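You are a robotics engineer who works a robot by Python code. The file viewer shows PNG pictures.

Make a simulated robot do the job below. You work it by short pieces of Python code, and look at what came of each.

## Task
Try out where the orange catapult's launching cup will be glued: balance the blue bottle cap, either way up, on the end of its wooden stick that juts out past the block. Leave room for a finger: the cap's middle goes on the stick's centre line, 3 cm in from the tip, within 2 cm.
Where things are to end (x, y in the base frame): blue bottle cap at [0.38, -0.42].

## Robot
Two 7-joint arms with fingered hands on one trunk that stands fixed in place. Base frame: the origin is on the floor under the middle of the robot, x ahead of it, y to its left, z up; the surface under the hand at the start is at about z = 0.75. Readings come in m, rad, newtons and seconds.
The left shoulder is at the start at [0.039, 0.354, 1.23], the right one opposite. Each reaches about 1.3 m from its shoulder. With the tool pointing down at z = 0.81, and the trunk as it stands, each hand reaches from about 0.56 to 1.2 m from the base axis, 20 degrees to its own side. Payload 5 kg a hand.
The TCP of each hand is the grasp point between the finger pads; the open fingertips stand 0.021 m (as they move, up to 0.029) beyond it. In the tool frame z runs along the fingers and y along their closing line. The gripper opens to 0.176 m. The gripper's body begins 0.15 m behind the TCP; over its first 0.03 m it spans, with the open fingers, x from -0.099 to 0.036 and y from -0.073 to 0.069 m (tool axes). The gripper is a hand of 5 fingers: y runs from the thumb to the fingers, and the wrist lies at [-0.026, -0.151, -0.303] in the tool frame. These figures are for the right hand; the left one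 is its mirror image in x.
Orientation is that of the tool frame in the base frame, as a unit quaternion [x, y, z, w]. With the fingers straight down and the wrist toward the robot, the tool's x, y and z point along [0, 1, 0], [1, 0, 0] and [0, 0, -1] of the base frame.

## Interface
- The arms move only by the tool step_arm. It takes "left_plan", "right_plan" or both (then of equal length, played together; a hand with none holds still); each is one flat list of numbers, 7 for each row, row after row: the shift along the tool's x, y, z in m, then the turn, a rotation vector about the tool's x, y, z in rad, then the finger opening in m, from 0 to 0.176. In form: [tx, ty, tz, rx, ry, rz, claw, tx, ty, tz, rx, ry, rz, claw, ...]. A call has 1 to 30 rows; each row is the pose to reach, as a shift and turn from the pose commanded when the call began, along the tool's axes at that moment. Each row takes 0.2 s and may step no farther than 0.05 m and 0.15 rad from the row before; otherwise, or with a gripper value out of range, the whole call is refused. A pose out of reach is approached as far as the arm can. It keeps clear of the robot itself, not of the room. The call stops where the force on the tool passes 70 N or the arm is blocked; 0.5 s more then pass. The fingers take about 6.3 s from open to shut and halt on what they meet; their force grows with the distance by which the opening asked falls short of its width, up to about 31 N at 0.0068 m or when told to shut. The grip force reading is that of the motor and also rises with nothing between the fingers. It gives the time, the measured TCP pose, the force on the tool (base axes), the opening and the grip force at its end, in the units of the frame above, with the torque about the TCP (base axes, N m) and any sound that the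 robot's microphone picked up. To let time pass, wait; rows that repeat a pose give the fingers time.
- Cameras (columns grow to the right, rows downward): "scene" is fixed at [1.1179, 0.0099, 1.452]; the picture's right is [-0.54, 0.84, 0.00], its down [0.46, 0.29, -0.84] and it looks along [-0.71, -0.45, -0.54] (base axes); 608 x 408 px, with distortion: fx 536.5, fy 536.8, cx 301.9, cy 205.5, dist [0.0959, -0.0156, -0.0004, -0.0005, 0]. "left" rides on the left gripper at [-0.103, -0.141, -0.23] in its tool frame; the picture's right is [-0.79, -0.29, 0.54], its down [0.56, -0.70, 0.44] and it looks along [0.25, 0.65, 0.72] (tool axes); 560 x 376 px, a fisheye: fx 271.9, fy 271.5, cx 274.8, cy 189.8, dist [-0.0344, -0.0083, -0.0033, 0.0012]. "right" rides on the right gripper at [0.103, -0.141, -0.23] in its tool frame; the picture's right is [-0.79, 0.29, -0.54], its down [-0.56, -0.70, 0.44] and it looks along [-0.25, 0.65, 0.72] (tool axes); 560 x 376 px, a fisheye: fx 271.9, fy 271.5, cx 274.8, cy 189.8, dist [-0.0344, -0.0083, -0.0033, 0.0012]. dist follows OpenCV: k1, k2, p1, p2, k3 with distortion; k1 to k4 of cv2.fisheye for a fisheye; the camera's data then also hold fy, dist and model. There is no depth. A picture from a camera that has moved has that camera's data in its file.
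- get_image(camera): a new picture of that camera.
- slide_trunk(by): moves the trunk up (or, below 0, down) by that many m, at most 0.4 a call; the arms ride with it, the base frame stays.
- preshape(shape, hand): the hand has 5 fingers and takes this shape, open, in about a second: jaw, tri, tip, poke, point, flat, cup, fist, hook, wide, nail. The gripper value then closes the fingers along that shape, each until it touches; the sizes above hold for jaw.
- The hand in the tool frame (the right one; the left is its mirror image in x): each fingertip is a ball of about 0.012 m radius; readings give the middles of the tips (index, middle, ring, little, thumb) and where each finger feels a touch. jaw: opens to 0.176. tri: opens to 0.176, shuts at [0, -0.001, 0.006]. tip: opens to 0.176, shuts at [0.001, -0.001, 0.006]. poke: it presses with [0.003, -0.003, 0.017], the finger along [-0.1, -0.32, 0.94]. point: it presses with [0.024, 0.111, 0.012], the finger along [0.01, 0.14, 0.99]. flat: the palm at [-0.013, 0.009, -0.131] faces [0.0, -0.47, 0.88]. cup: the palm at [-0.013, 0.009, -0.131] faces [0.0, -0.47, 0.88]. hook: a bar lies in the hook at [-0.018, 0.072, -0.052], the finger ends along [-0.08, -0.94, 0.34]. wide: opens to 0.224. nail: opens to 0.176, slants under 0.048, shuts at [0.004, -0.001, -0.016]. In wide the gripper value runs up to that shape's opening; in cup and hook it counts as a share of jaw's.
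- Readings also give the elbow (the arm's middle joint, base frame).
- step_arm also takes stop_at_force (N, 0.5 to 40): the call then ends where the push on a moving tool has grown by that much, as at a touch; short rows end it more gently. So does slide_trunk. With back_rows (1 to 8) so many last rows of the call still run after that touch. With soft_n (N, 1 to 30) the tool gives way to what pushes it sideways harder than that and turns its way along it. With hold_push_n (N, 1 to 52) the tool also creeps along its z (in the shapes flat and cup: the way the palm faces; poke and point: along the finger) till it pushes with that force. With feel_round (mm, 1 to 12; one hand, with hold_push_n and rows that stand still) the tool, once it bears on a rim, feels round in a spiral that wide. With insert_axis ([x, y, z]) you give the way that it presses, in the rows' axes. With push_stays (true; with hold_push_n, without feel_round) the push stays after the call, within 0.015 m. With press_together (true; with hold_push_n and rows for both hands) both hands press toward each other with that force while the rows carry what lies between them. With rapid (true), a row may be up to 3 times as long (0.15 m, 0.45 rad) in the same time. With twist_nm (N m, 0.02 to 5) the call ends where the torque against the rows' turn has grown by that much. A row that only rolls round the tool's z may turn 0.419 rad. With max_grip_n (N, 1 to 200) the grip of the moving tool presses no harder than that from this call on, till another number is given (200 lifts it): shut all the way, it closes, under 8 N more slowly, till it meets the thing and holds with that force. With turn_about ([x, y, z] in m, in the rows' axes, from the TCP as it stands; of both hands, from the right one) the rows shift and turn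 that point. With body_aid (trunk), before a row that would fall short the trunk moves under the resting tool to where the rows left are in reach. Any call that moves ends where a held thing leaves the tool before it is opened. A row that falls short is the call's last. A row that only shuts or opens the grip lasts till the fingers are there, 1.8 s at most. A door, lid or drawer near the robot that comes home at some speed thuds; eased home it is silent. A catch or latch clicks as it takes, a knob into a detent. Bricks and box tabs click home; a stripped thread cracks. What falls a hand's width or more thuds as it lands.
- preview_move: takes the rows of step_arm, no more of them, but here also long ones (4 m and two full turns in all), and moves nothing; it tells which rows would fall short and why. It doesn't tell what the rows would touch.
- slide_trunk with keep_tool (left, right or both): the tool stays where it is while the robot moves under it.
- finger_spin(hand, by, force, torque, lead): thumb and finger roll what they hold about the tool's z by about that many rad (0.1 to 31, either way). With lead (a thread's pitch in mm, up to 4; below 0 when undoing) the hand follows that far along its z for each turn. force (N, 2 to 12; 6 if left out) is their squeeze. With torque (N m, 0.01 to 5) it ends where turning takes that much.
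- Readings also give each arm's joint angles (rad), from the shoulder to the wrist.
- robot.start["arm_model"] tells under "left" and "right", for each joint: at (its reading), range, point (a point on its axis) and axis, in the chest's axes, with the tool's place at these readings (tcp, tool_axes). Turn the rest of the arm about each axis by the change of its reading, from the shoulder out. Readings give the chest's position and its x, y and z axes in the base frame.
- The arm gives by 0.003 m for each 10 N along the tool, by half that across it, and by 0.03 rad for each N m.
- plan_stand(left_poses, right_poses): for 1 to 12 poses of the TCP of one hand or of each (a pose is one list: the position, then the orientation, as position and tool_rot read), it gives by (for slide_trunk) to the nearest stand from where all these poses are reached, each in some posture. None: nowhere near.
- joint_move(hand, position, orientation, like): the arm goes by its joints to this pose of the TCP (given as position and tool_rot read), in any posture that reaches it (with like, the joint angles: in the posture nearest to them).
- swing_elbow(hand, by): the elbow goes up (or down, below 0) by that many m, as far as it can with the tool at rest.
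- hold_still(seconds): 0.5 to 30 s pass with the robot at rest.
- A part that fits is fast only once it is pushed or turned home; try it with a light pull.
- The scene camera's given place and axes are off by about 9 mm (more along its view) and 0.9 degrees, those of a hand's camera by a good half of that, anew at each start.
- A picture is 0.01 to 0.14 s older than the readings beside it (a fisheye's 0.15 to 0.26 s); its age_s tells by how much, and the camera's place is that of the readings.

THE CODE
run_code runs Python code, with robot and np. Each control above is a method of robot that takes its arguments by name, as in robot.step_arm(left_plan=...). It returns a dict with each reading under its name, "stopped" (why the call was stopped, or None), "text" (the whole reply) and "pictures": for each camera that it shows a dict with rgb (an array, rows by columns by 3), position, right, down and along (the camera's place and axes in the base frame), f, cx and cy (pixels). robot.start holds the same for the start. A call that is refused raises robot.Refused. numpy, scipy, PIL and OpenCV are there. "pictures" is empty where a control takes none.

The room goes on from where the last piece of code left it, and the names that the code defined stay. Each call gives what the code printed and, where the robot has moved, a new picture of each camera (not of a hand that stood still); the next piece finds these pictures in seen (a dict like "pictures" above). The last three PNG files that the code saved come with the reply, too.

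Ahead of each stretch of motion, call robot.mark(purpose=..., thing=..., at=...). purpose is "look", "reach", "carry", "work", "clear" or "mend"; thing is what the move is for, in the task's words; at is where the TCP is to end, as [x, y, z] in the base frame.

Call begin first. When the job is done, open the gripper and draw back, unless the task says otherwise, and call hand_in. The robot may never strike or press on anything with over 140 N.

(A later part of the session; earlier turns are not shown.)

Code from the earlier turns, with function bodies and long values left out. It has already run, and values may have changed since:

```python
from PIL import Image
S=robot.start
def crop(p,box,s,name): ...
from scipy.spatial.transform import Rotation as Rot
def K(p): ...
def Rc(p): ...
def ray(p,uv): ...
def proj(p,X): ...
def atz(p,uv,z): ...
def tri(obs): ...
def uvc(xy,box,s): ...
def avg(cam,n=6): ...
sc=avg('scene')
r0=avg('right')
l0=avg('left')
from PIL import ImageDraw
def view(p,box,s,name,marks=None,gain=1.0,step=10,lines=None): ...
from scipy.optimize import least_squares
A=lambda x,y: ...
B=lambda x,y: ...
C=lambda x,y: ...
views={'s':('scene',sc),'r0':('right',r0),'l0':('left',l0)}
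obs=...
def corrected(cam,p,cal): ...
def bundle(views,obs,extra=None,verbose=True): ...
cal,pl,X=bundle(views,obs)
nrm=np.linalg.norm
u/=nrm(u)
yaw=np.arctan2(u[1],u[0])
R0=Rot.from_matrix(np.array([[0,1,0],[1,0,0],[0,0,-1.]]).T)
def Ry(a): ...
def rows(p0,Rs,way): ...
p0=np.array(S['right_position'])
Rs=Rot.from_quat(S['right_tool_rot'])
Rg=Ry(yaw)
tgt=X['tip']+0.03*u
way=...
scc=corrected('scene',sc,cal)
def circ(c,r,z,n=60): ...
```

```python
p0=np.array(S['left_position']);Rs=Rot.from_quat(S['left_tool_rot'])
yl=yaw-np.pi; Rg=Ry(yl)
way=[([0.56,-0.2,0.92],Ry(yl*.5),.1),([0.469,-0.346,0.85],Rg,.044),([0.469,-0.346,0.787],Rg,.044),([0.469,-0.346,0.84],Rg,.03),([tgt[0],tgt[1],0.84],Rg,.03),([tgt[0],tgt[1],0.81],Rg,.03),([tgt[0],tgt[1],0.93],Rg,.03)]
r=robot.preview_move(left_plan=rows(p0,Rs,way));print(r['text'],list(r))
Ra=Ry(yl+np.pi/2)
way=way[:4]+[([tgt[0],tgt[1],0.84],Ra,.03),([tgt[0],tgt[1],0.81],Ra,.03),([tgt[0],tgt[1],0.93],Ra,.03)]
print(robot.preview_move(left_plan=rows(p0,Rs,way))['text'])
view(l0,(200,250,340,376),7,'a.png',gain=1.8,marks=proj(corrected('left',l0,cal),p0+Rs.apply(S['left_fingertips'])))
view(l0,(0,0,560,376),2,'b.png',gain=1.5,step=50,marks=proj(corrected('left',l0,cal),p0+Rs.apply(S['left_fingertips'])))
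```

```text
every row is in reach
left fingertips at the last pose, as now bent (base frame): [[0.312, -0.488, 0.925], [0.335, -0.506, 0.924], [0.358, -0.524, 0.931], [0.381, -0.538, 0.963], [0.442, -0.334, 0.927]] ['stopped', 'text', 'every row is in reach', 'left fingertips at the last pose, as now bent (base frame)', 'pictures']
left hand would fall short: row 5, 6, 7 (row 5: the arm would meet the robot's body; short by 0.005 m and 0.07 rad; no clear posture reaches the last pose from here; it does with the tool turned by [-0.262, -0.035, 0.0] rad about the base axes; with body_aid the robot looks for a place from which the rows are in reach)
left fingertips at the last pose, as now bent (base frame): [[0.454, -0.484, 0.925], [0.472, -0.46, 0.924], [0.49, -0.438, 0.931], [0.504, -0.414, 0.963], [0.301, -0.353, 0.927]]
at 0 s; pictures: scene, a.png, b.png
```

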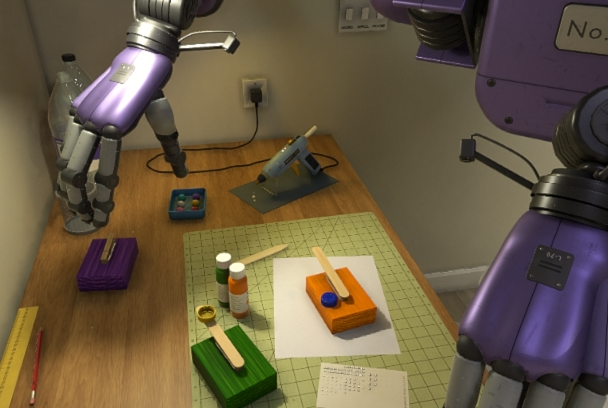

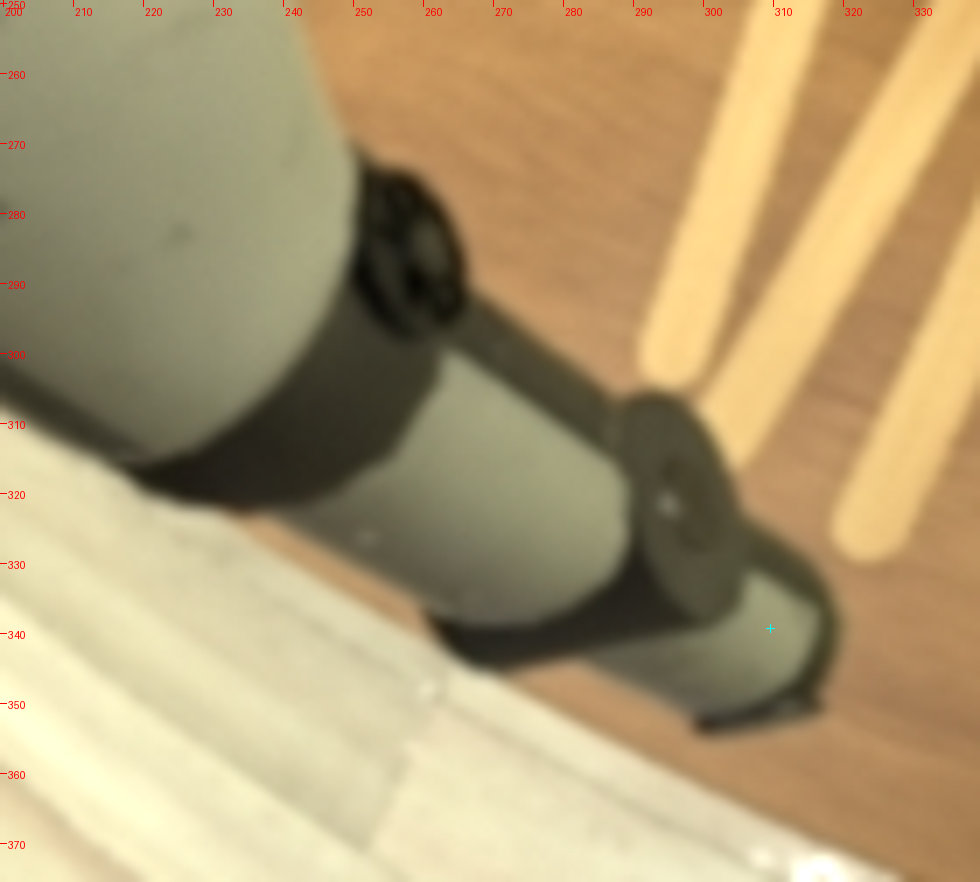

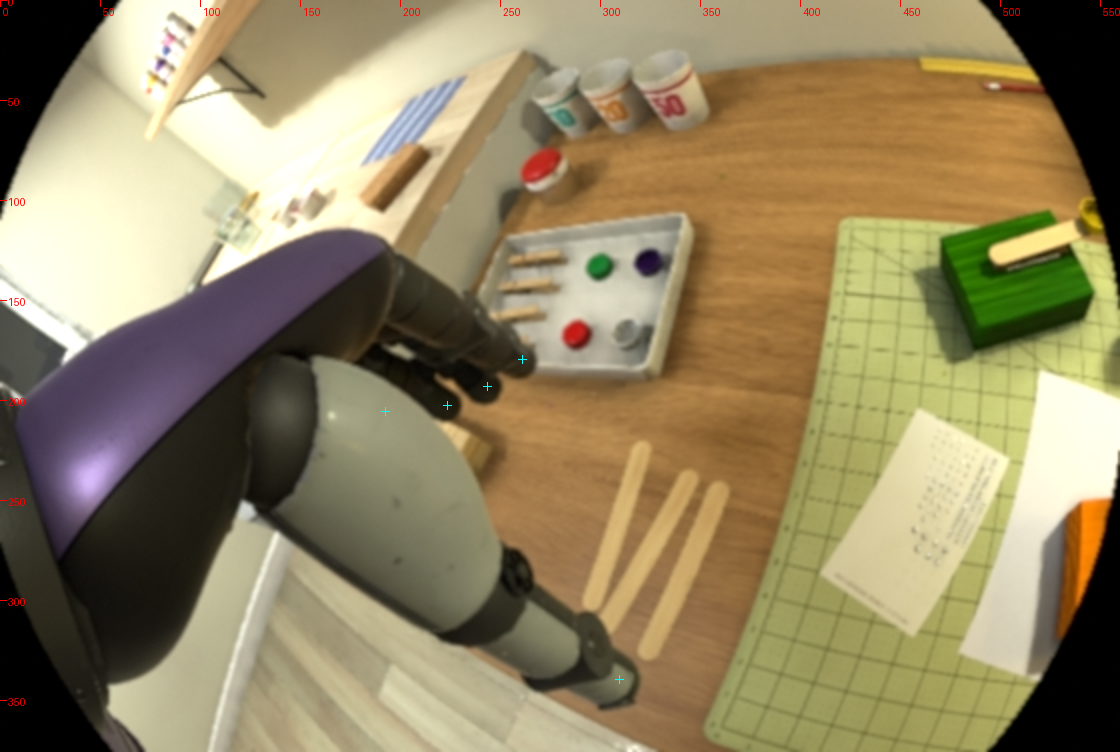

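```python
cmd={'p':np.array(S['left_position']),'R':Rot.from_quat(S['left_tool_rot']),'g':0.176}
def ss(t): t=np.clip(t,0,1); return t*t*(3-2*t)
def go(way,**kw):
    global last
    last=robot.step_arm(left_plan=rows(cmd['p'],cmd['R'],way),**kw)
    if last['stopped'] or 'hold_push_n' in kw:
        cmd.update(p=np.array(last['left_position']),R=Rot.from_quat(last['left_tool_rot']),g=way[-1][2])
    else: cmd.update(p=np.array(way[-1][0],float),R=way[-1][1],g=way[-1][2])
    print('\n'.join(l for l in last['text'].split('\n') if not l.startswith('right')))
    return last
hov=np.array([0.469,-0.346,0.84])
robot.mark(purpose='reach',thing='blue bottle cap',at=[0.469,-0.346,0.84])
r=robot.preshape(shape='nail',hand='left'); print(r['left_fingertips'],r['left_grip_width'])
N=26;way=[]
for i in range(1,N+1):
    t=i/N;s=ss(t)
    p=cmd['p']+(hov-cmd['p'])*s; p[2]=cmd['p'][2]+(hov[2]-cmd['p'][2])*ss((t-.35)/.65)
    way.append((p,Ry(yl*s),0.176+(0.044-0.176)*min(1,i/24)))
pv=robot.preview_move(left_plan=rows(cmd['p'],cmd['R'],way));print(pv['text'])
if 'every row is in reach' in pv['text']: go(way)
```

```text
[[-0.0002, 0.1002, 0.0056], [0.0148, -0.007, -0.0752], [0.044, -0.0131, -0.0929], [0.0637, -0.0157, -0.0981], [-0.0007, -0.101, 0.0039]] 0.1686
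every row is in reach
left fingertips at the last pose, as now bent (base frame): [[0.406, -0.424, 0.836], [0.484, -0.349, 0.917], [0.51, -0.361, 0.936], [0.528, -0.371, 0.944], [0.529, -0.264, 0.837]]
time_s: 7.5
left_position: [0.4675, -0.3456, 0.8432]
left_tool_rot: [0.947, -0.322, 0.0, -0.001]
left_contact_force: [-0.3, -0.2, 0.3]
left_moment: [0.01, -0.02, -0.01]
left_grip_width: 0.0466
left_gripper_force: 0.1
left_shape: nail
left_fingertips: [[-0.0028, 0.0338, -0.0149], [0.0151, -0.0069, -0.0824], [0.0443, -0.0121, -0.097], [0.0639, -0.0137, -0.1084], [-0.0018, -0.0356, -0.017]]
left_joint angles: [1.435, -0.208, -1.496, 1.337, 1.763, -1.152, -0.777]
left_elbow: [0.5119, 0.2161, 1.1313]
left joints allow a turn about the tool's z of: [0.524, -2.094]
trunk travel left (down, up): [-0.39, 0.411]
chest position: [0.0367, -0.0005, 1.2302]
chest axes: [[0.9959, 0.0002, -0.0899], [-0.0002, 1.0, 0.0002], [0.0899, -0.0002, 0.9959]]
at 7 s; pictures: scene, left
```

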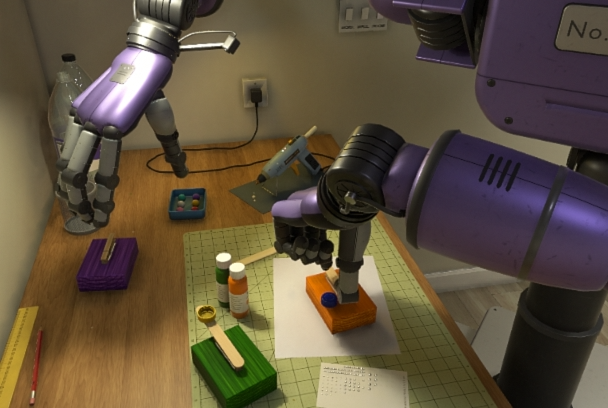

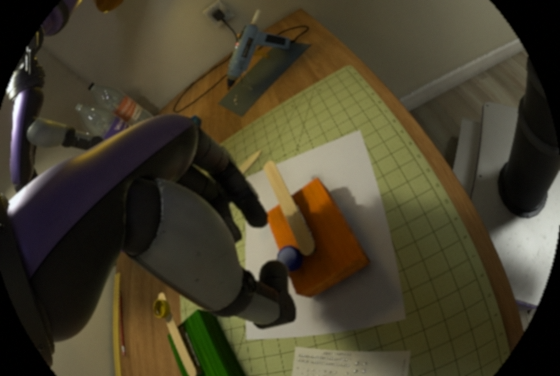

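```python
l1=avg('left');s1=avg('scene');r1=avg('right')
st=robot.get_image(camera='left');print(st['text'])
print(l1['position'],l1['along'],seen['left']['position'], r1['position'],r1['along'])
view(l1,(230,120,420,376),5,'a.png',gain=1.7,step=20)
view(l1,(240,150,380,335),7,'b.png',gain=2.2,step=20)
view(r1,(0,100,140,330),5,'c.png',gain=1.7,step=20)
```

```text
taken
[ 0.4727 -0.1735  1.0737] [-0.1963 -0.6689 -0.7169] [ 0.4727 -0.1735  1.0737] [ 0.4176 -0.5968  1.1851] [ 0.6494 -0.2519 -0.7175]
at 7 s; pictures: a.png, b.png, c.png
```

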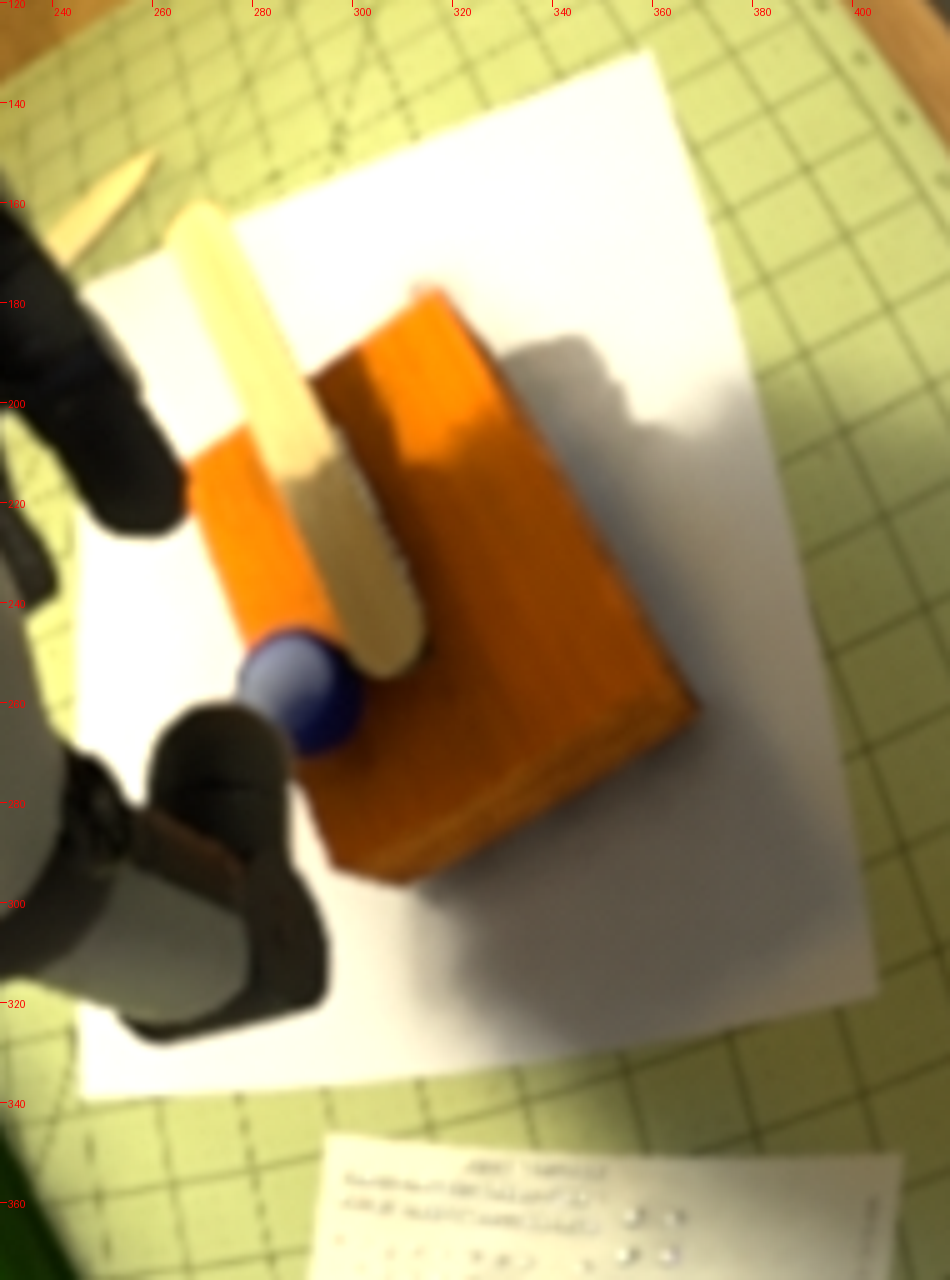

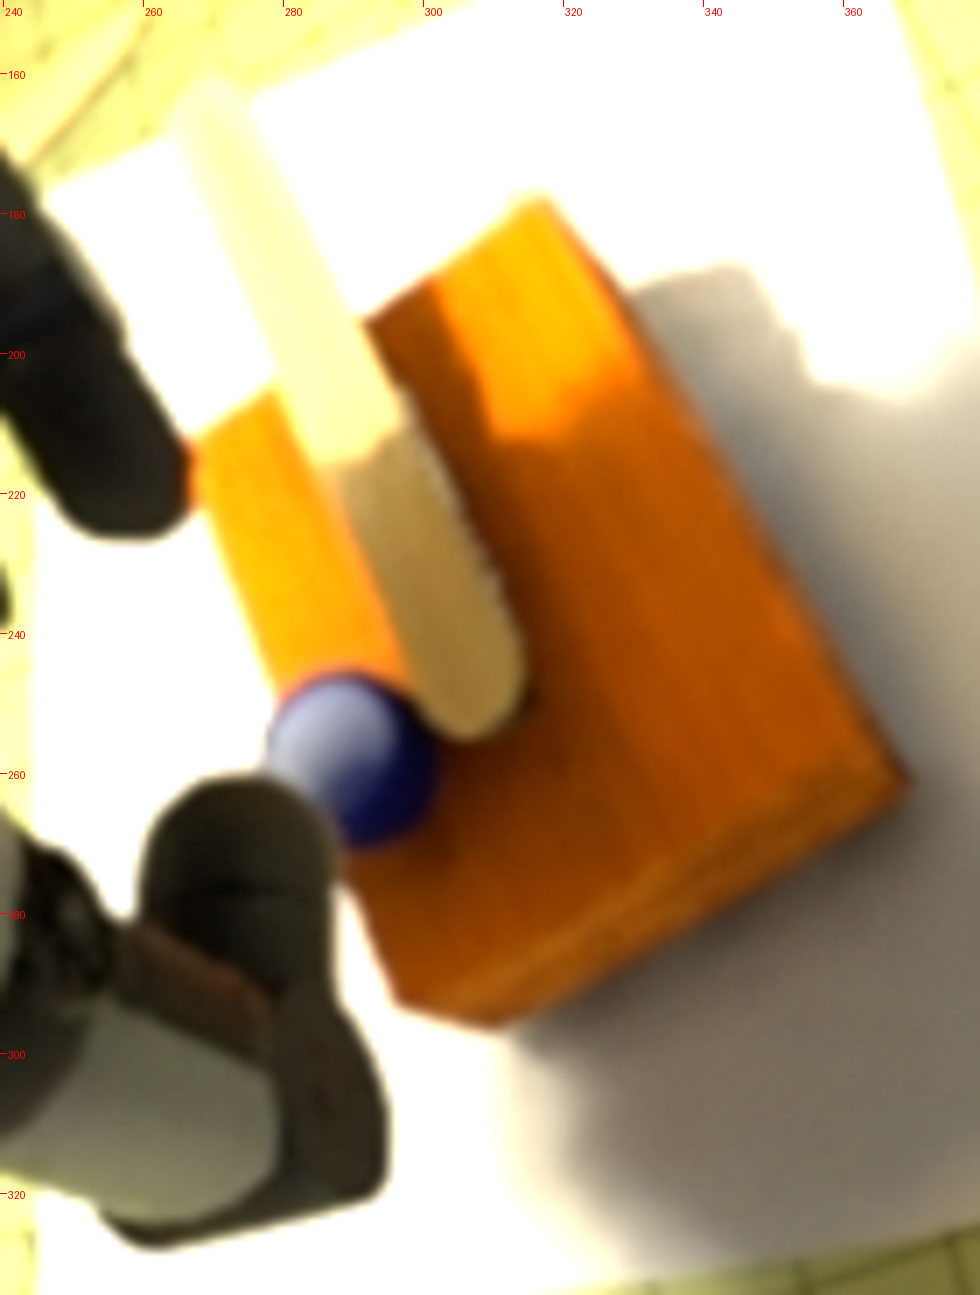

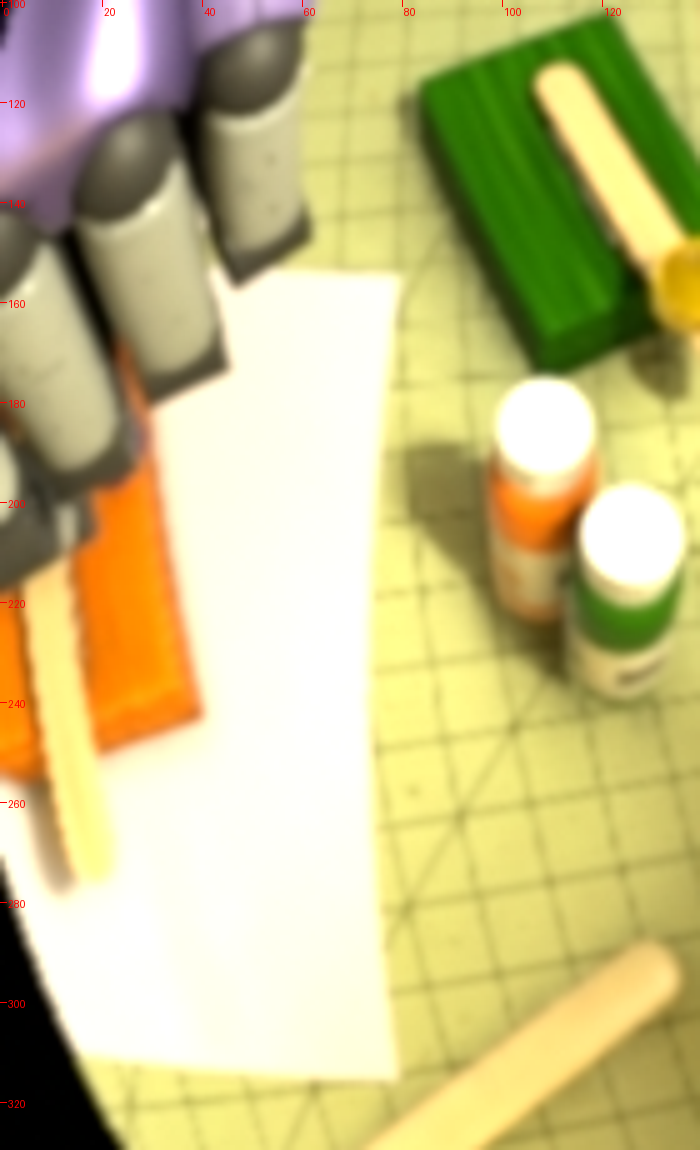

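```python
D=lambda x,y:uvc((x,y),(230,120),5)
E=lambda x,y:uvc((x,y),(240,150),7)
views['l1']=('left',l1)
for n,uv in {'pFR':D(651,49),'pNR':D(879,994),'pNL':D(83,1097),'n1':D(327,1135),'n2':D(903,1155),'fold':D(157,149),'o3':D(422,282),'o4b':D(703,709),'o1':D(331,869),'tip':D(181,208),'butt':D(398,675),'cap':E(335,738)}.items(): obs[n][0]['l1']=uv
obs['o1b']=({'s':A(815,672),'l1':D(403,889)},'T')
obs['o2']=({'s':A(681,386)},'O')
def pose(r): return np.array(r['left_position']),Rot.from_quat(r['left_tool_rot'])
def tips(r):
    p,R=pose(r); return p+R.apply(r['left_fingertips'])
hover=last
tipobs=[('left',l1,tips(hover)[0],D(137,485)),('left',l1,tips(hover)[4],D(219,770)),('left',l0,tips(S)[4],uvc((755,630),(200,250),7)),('left',l0,tips(S)[0],uvc((519,360),(0,0),2))]
def extra(cal,pl,X):
    r=[]
    for c,p,P,uv in tipobs: r+=list((proj(corrected(c,p,cal),P)[0]-uv)/1.0)
    r+=[(nrm(X['pNL']-X['pNR'])-.2159)/.001,(nrm(X['pFL']-X['pFR'])-.2159)/.001,(nrm(X['pNL']-X['pFL'])-.2794)/.001,(nrm(X['pNR']-X['pFR'])-.2794)/.001]
    return r
cal,pl,X=bundle(views,obs,extra)
print(np.round(extra(cal,pl,X),1))
for a,b in [('matFL','matNL'),('o1','o2'),('o1','o4'),('o2','o3'),('tip','butt')]: print(a,b,nrm(X[a]-X[b]))
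l1c=corrected('left',l1,cal);s1c=corrected('scene',s1,cal)
view(l1,(240,150,380,335),7,'a.png',gain=1.2,step=20,marks=proj(l1c,list(tips(hover)[[0,4]])+[X[k] for k in ['tip','butt','cap','o1','o2','o3','o4']]),lines=[proj(l1c,circ(X['cap'],.015,z)) for z in (pl['O'],X['cap'][2])])
view(s1,(270,220,390,340),8,'b.png',gain=1.5,marks=proj(s1c,tips(hover)))
```

```text
{'scene': array([-0.0055,  0.    , -0.0031,  0.0271,  0.0002, -0.0053]), 'right': array([ 0.0036,  0.0014, -0.0147,  0.0004, -0.0032, -0.0053]), 'left': array([ 0.0057, -0.0009,  0.0061, -0.0006,  0.0019, -0.0075])} {'B': np.float64(0.8638741349151748), 'G': np.float64(0.7912491449114648), 'O': np.float64(0.7921673631578998), 'T': np.float64(0.7556724437982205)} {'B': np.float64(0.0015792899067415286), 'G': np.float64(0.0015116708413120802), 'O': np.float64(0.0016536790386206472), 'T': np.float64(0.0015146753793152865)}
pNL [ 0.6014 -0.3781  0.7556] [0.0007 0.0008 0.0015] {'s': [-0.2, 0.0], 'r0': [-0.3, 0.1], 'l0': [-0.4, 0.1], 'l1': [-0.5, -0.1]}
pNR [ 0.476  -0.2031  0.7557] [0.0004 0.0005 0.0016] {'s': [0.2, 0.1], 'l0': [-0.1, -0.1], 'l1': [0.2, 0.1]}
pFL [ 0.3754 -0.5422  0.7556] [0.0011 0.0011 0.0016] {'s': [0.1, -0.1], 'r0': [0.0, -0.0]}
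pFR [ 0.25   -0.3663  0.7555] [0.0009 0.0011 0.0015] {'s': [0.4, -0.3], 'l1': [-0.5, -0.1]}
n1 [ 0.5672 -0.3078  0.7556] [0.0006 0.0007 0.0015] {'s': [-0.2, -0.1], 'r0': [-0.1, -0.6], 'l0': [-0.0, 0.0], 'l1': [0.1, -0.2]}
n2 [ 0.5065 -0.1798  0.7557] [0.0005 0.0005 0.0016] {'s': [-0.1, -0.0], 'l0': [-0.3, -0.1], 'l1': [-0.1, -0.2]}
n3 [ 0.6457 -0.2703  0.7557] [0.0009 0.0009 0.0016] {'r0': [-0.2, 0.0], 'l0': [-0.0, -0.2]}
n4 [ 0.5852 -0.1422  0.7556] [0.0008 0.0007 0.0016] {'r0': [0.2, -0.3], 'l0': [0.1, 0.2]}
matFL [ 0.4089 -0.77    0.7557] [0.0018 0.002  0.0016] {'s': [0.5, 0.1], 'r0': [0.4, -0.1]}
matNL [ 0.8373 -0.3382  0.7557] [0.0015 0.0013 0.0016] {'r0': [0.1, 0.1], 'l0': [-0.1, 0.1]}
spot [ 0.6539 -0.3056  0.7556] [0.0009 0.0009 0.0016] {'s': [-0.1, -0.3], 'l0': [-0.3, -0.0]}
g1 [ 0.6817 -0.4894  0.7911] [0.0012 0.0012 0.0015] {'s': [-0.0, -0.4], 'r0': [-0.0, -0.3], 'l0': [-0.0, -0.1]}
g2 [ 0.6015 -0.4546  0.7914] [0.001  0.0011 0.0015] {'s': [0.2, 0.2], 'r0': [0.5, -0.0], 'l0': [0.2, 0.2]}
g3 [ 0.6499 -0.3392  0.7912] [0.0009 0.0009 0.0015] {'s': [0.4, 0.2], 'r0': [0.1, -0.3], 'l0': [0.4, -0.2]}
g4 [ 0.7303 -0.3733  0.7914] [0.001  0.001  0.0015] {'s': [0.0, 0.3], 'r0': [-0.2, 0.5], 'l0': [-0.0, -0.2]}
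g3b [ 0.6507 -0.3398  0.7558] [0.0009 0.001  0.0016] {'s': [-0.1, 0.4], 'l0': [0.3, 0.1]}
o1 [ 0.5016 -0.3241  0.7921] [0.0006 0.0007 0.0016] {'s': [-0.0, -0.3], 'r0': [-0.2, -0.1], 'l0': [0.0, -0.6], 'l1': [0.4, 0.0]}
o2 [ 0.4293 -0.4249  0.7922] [0.0019 0.0015 0.0017] {'s': [0.0, -0.0]}
o3 [ 0.3587 -0.3769  0.7923] [0.001  0.0014 0.0017] {'s': [-1.3, -0.4], 'l1': [0.8, 0.2]}
o4 [ 0.4311 -0.2733  0.7922] [0.0017 0.0012 0.0017] {'s': [0.0, -0.0]}
o2b [ 0.429  -0.4249  0.7558] [0.0011 0.0011 0.0016] {'s': [0.1, 0.4], 'r0': [0.1, 0.2]}
o4b [ 0.4312 -0.2735  0.7557] [0.0006 0.0007 0.0016] {'s': [0.1, 0.3], 'l0': [0.2, 0.3], 'l1': [-0.3, 0.1]}
bo [ 0.5472 -0.4962  0.8638] [0.0011 0.0011 0.0016] {'s': [-0.3, -0.1], 'r0': [-0.2, -0.1]}
bg [ 0.5379 -0.5344  0.8639] [0.0012 0.0012 0.0016] {'s': [-0.0, 0.1], 'r0': [-0.0, 0.1]}
ycap [ 0.635  -0.4936  0.828 ] [0.0012 0.0012 0.0017] {'s': [-0.2, -0.0], 'r0': [-0.2, 0.0]}
gbutt [ 0.6829 -0.384   0.8072] [0.001  0.001  0.0016] {'s': [0.4, -0.1], 'r0': [0.4, 0.2], 'l0': [-0.2, -0.1]}
cap [ 0.4671 -0.3517  0.8039] [0.0007 0.0009 0.0016] {'s': [0.1, -0.2], 'r0': [-0.8, 0.6], 'l1': [-0.3, 0.7]}
tip [ 0.3641 -0.4454  0.818 ] [0.0009 0.0011 0.0016] {'s': [-0.0, -0.6], 'r0': [0.4, -0.2], 'l1': [0.4, 0.0]}
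butt [ 0.455  -0.3246  0.8065] [0.0006 0.0008 0.0016] {'s': [-0.1, 0.3], 'r0': [-0.0, -0.2], 'l1': [0.0, -0.2]}
fold [ 0.3177 -0.5407  0.7567] [0.0012 0.0013 0.002 ] {'s': [0.0, 0.1], 'r0': [-0.1, 0.1], 'l1': [-0.1, 0.1]}
o1b [ 0.5014 -0.3232  0.7558] [0.0007 0.0008 0.0016] {'s': [-0.3, 0.3], 'l1': [0.2, -0.1]}
[ 1.1  0.1  1.3  0.4 -3.1  0.1 -1.5  0.2 -0.7  0.1 -0.1 -0.7]
matFL matNL 0.6082179724990783
o1 o2 0.12400078215224551
o1 o4 0.08692348781678295
o2 o3 0.08540057823093031
tip butt 0.15161317854118703
at 7 s; pictures: a.png, b.png
```

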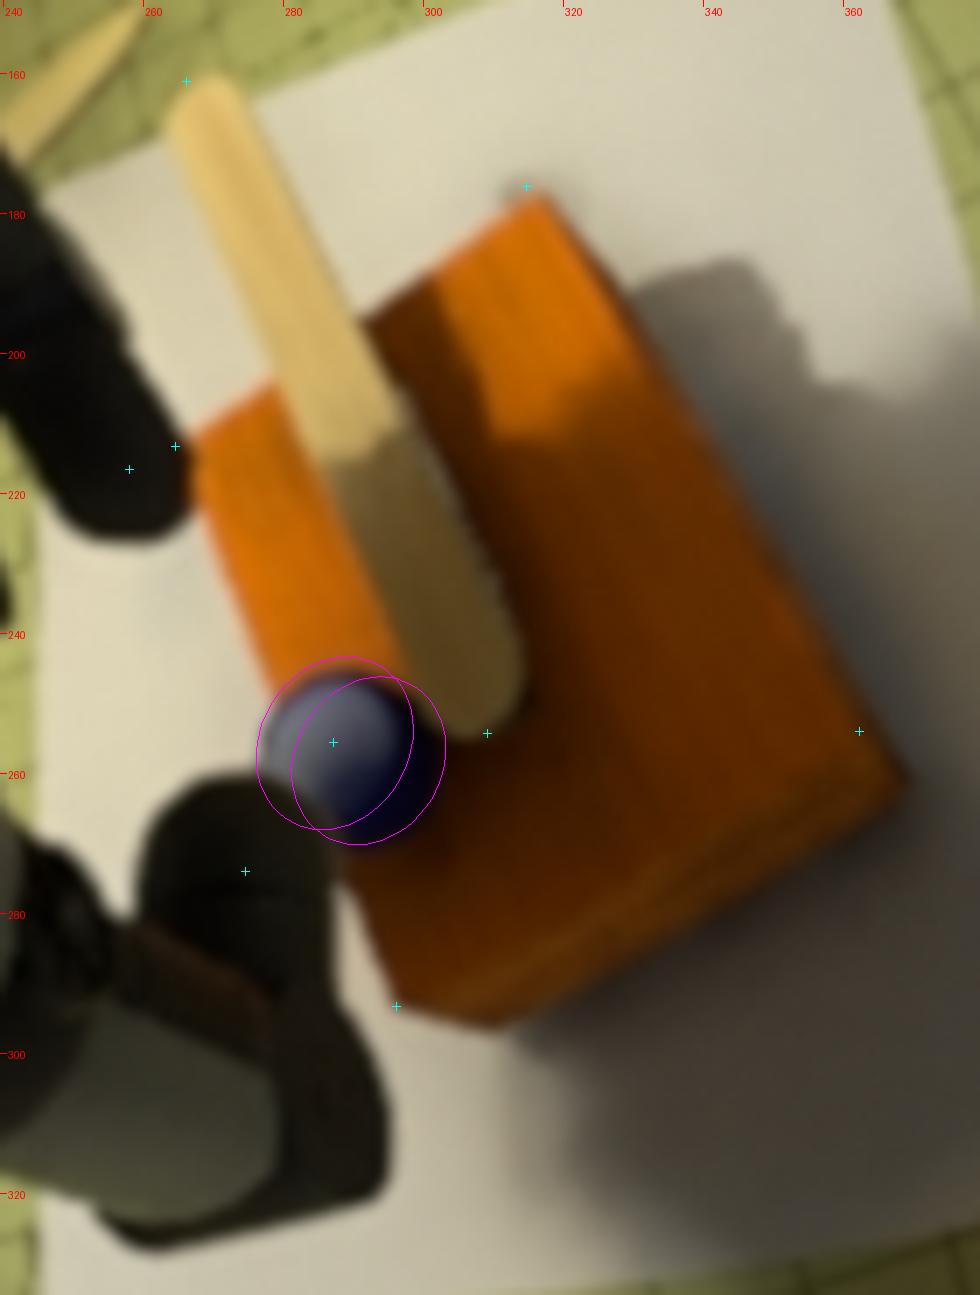

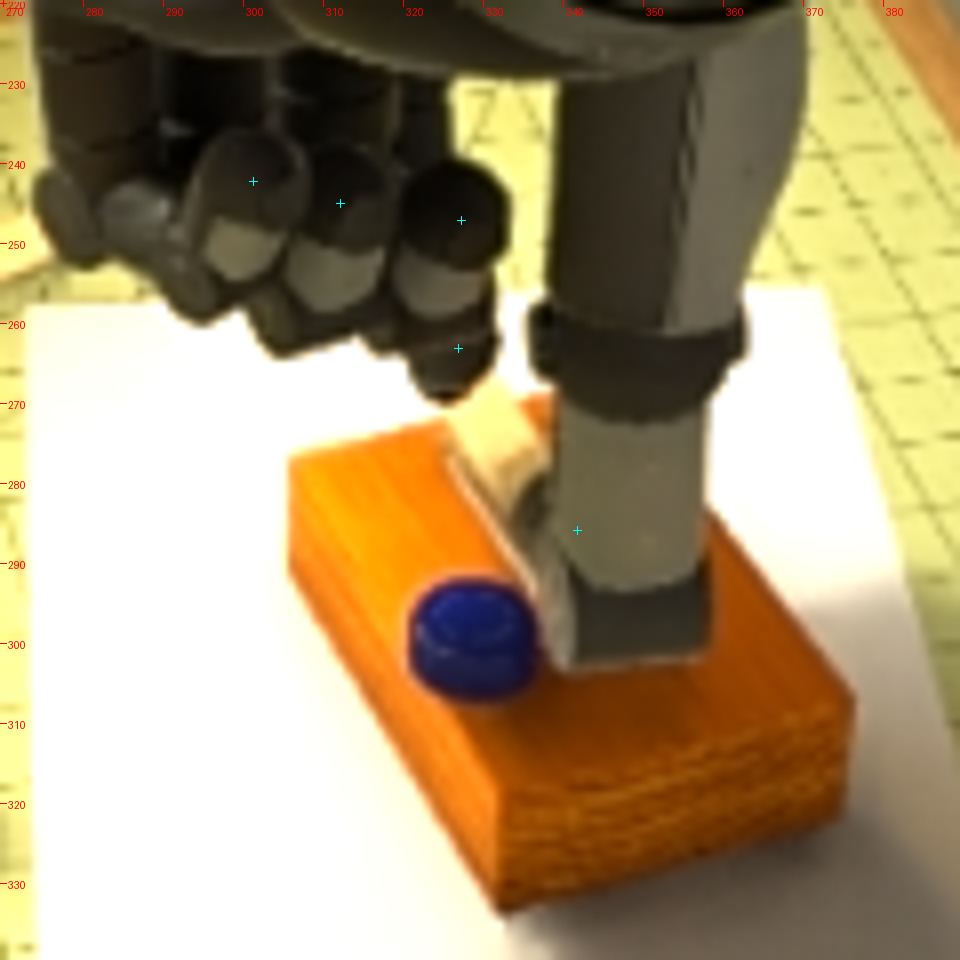

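```python
def sync():
    p,R=pose(last); cmd.update(p=p,R=R)
def slerp(Ra,Rb,s): return Ra*Rot.from_rotvec((Ra.inv()*Rb).as_rotvec()*s)
sync()
u=X['butt']-X['tip']; slope=np.arctan2(-u[2],nrm(u[:2])); u[2]=0; u/=nrm(u); n=np.array([u[1],-u[0],0])
yl=np.arctan2(u[1],u[0])-np.pi
Rg=Ry(yl+np.radians(4))
capc=np.array([0.4675,-0.3515,0.796])
pg=capc-Rg.apply([-0.0028,-0.0009,0]); print(pg,np.degrees(slope))
robot.mark(purpose='reach',thing='blue bottle cap',at=[round(float(v),4) for v in pg])
N=11;way=[]
for i in range(1,N+1):
    t=i/N; s=ss(t/.55)
    p=cmd['p']+(pg-cmd['p'])*s; p[2]=cmd['p'][2]+(pg[2]-cmd['p'][2])*t
    way.append((p,slerp(cmd['R'],Rg,s),0.040))
go(way,stop_at_force=2.5)
l2=avg('left',4);s2=avg('scene',4);low=last
l2c=corrected('left',l2,cal);s2c=corrected('scene',s2,cal)
view(l2,(220,130,380,335),6,'a.png',gain=1.6,step=20,marks=proj(l2c,list(tips(last)[[0,4]])+[X[k] for k in ['tip','butt','cap','o1','o2','o3','o4']]),lines=[proj(l2c,circ(X['cap'],.015,z)) for z in (pl['O'],X['cap'][2])])
view(s2,(280,240,390,350),8,'b.png',gain=1.5,marks=proj(s2c,tips(last)))
print(tips(last)[[0,4]],tips(last)[[0,4]].mean(0))
```

```text
[ 0.4694 -0.3538  0.796 ] 4.316999353874019
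time_s: 10.1
left_position: [0.4707, -0.353, 0.7938]
left_tool_rot: [0.959, -0.283, 0.0, 0.002]
left_contact_force: [0.0, -0.4, -0.2]
left_moment: [-0.01, 0.03, 0.01]
left_grip_width: 0.0398
left_gripper_force: 0.0
left_shape: nail
left_fingertips: [[-0.0024, 0.0333, -0.0148], [0.0152, -0.0077, -0.0826], [0.0442, -0.0121, -0.0959], [0.0633, -0.0139, -0.108], [-0.0021, -0.0334, -0.0179]]
left_joint angles: [1.386, -0.197, -1.545, 1.34, 1.7, -1.066, -0.717]
left_elbow: [0.5037, 0.221, 1.1047]
left joints allow a turn about the tool's z of: [0.524, -1.92]
trunk travel left (down, up): [-0.39, 0.411]
chest position: [0.0374, -0.0011, 1.231]
chest axes: [[0.9959, 0.0002, -0.0903], [-0.0001, 1.0, 0.0003], [0.0903, -0.0002, 0.9959]]
[[ 0.4506 -0.3796  0.8087]
 [ 0.4871 -0.3237  0.8116]] [ 0.4689 -0.3517  0.8101]
at 10 s; pictures: scene, left, a.png, b.png
```

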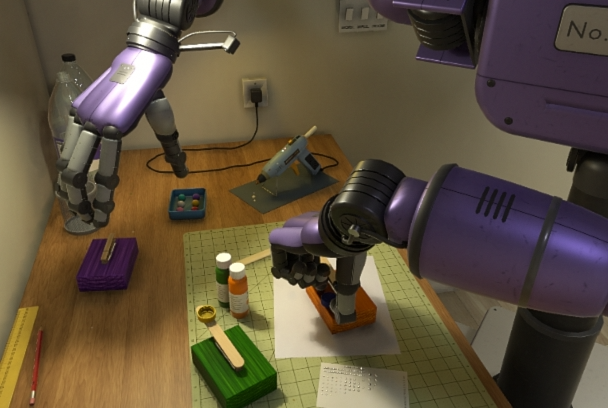

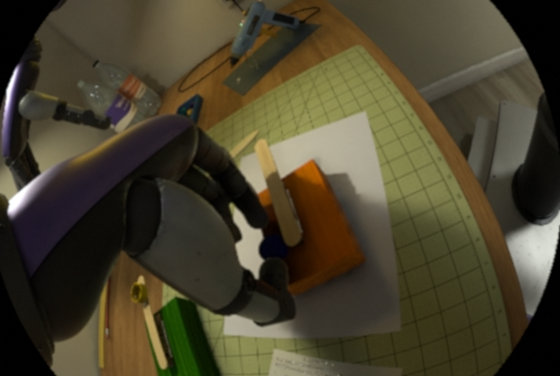

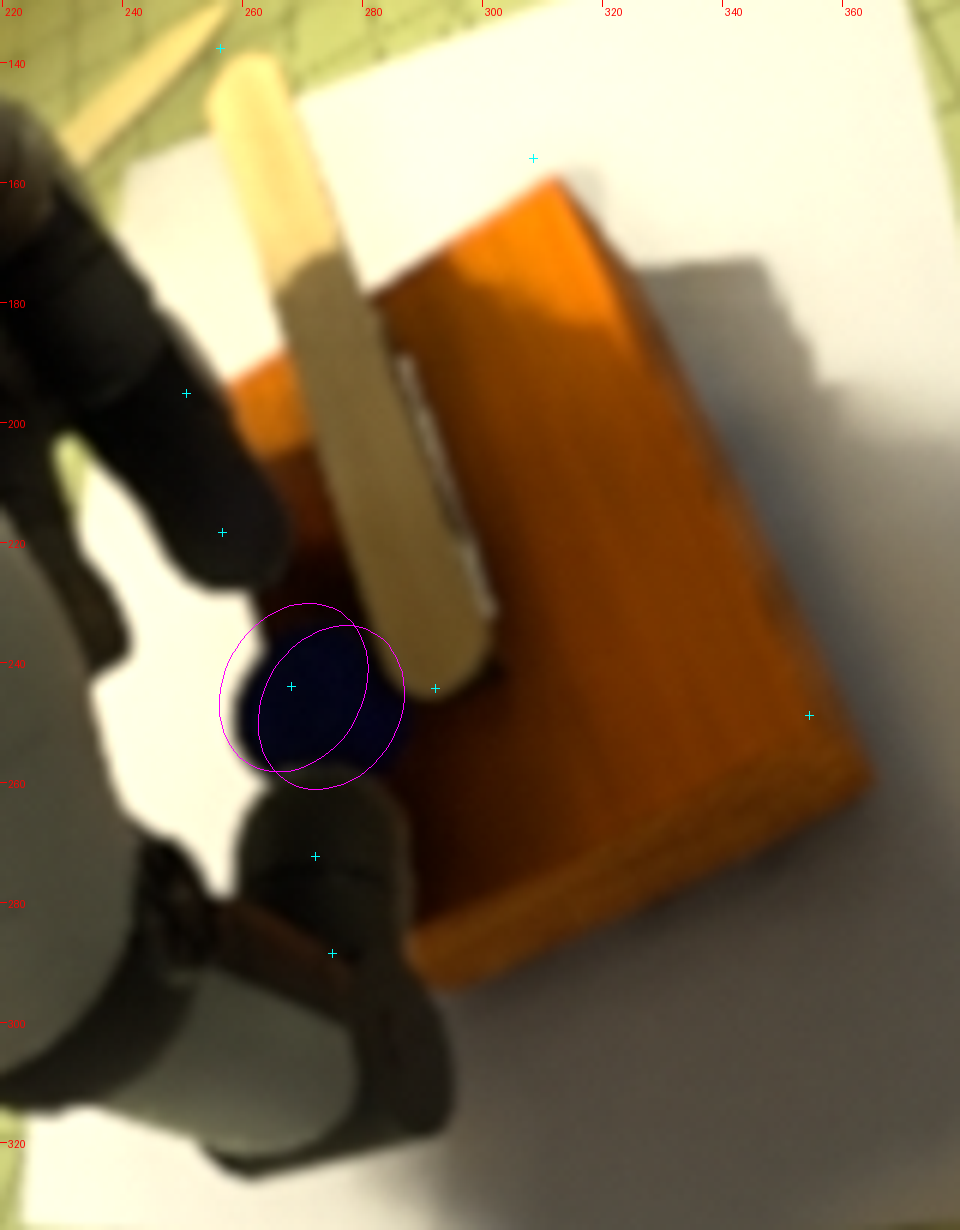

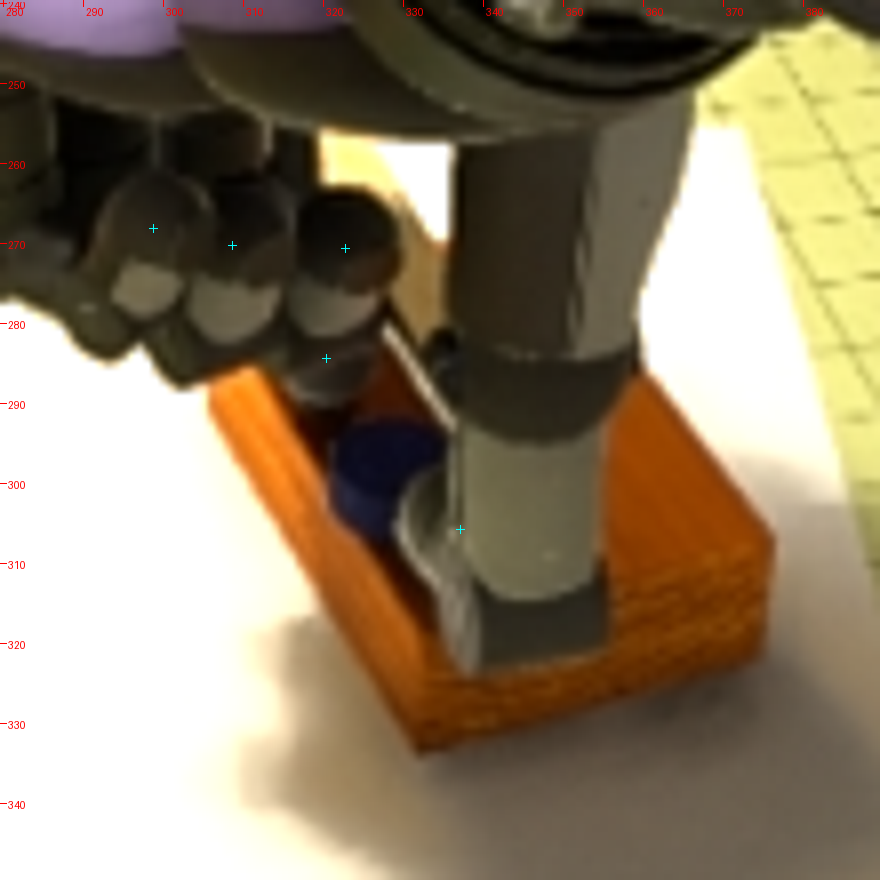

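```python
def gam(p,g=0.5):
    q=dict(p); q['rgb']=255*(np.asarray(p['rgb'],float)/255)**g; return q
l2=avg('left',12);s2=avg('scene',8)
view(gam(l2,.45),(230,190,320,300),10,'a.png',gain=1.5,step=10)
view(gam(l2,.7),(205,100,420,376),5,'b.png',gain=1.1,step=20)
view(gam(s2,.5),(305,270,365,335),15,'c.png',gain=1.3,step=10)
```

```text
at 10 s; pictures: a.png, b.png, c.png
```

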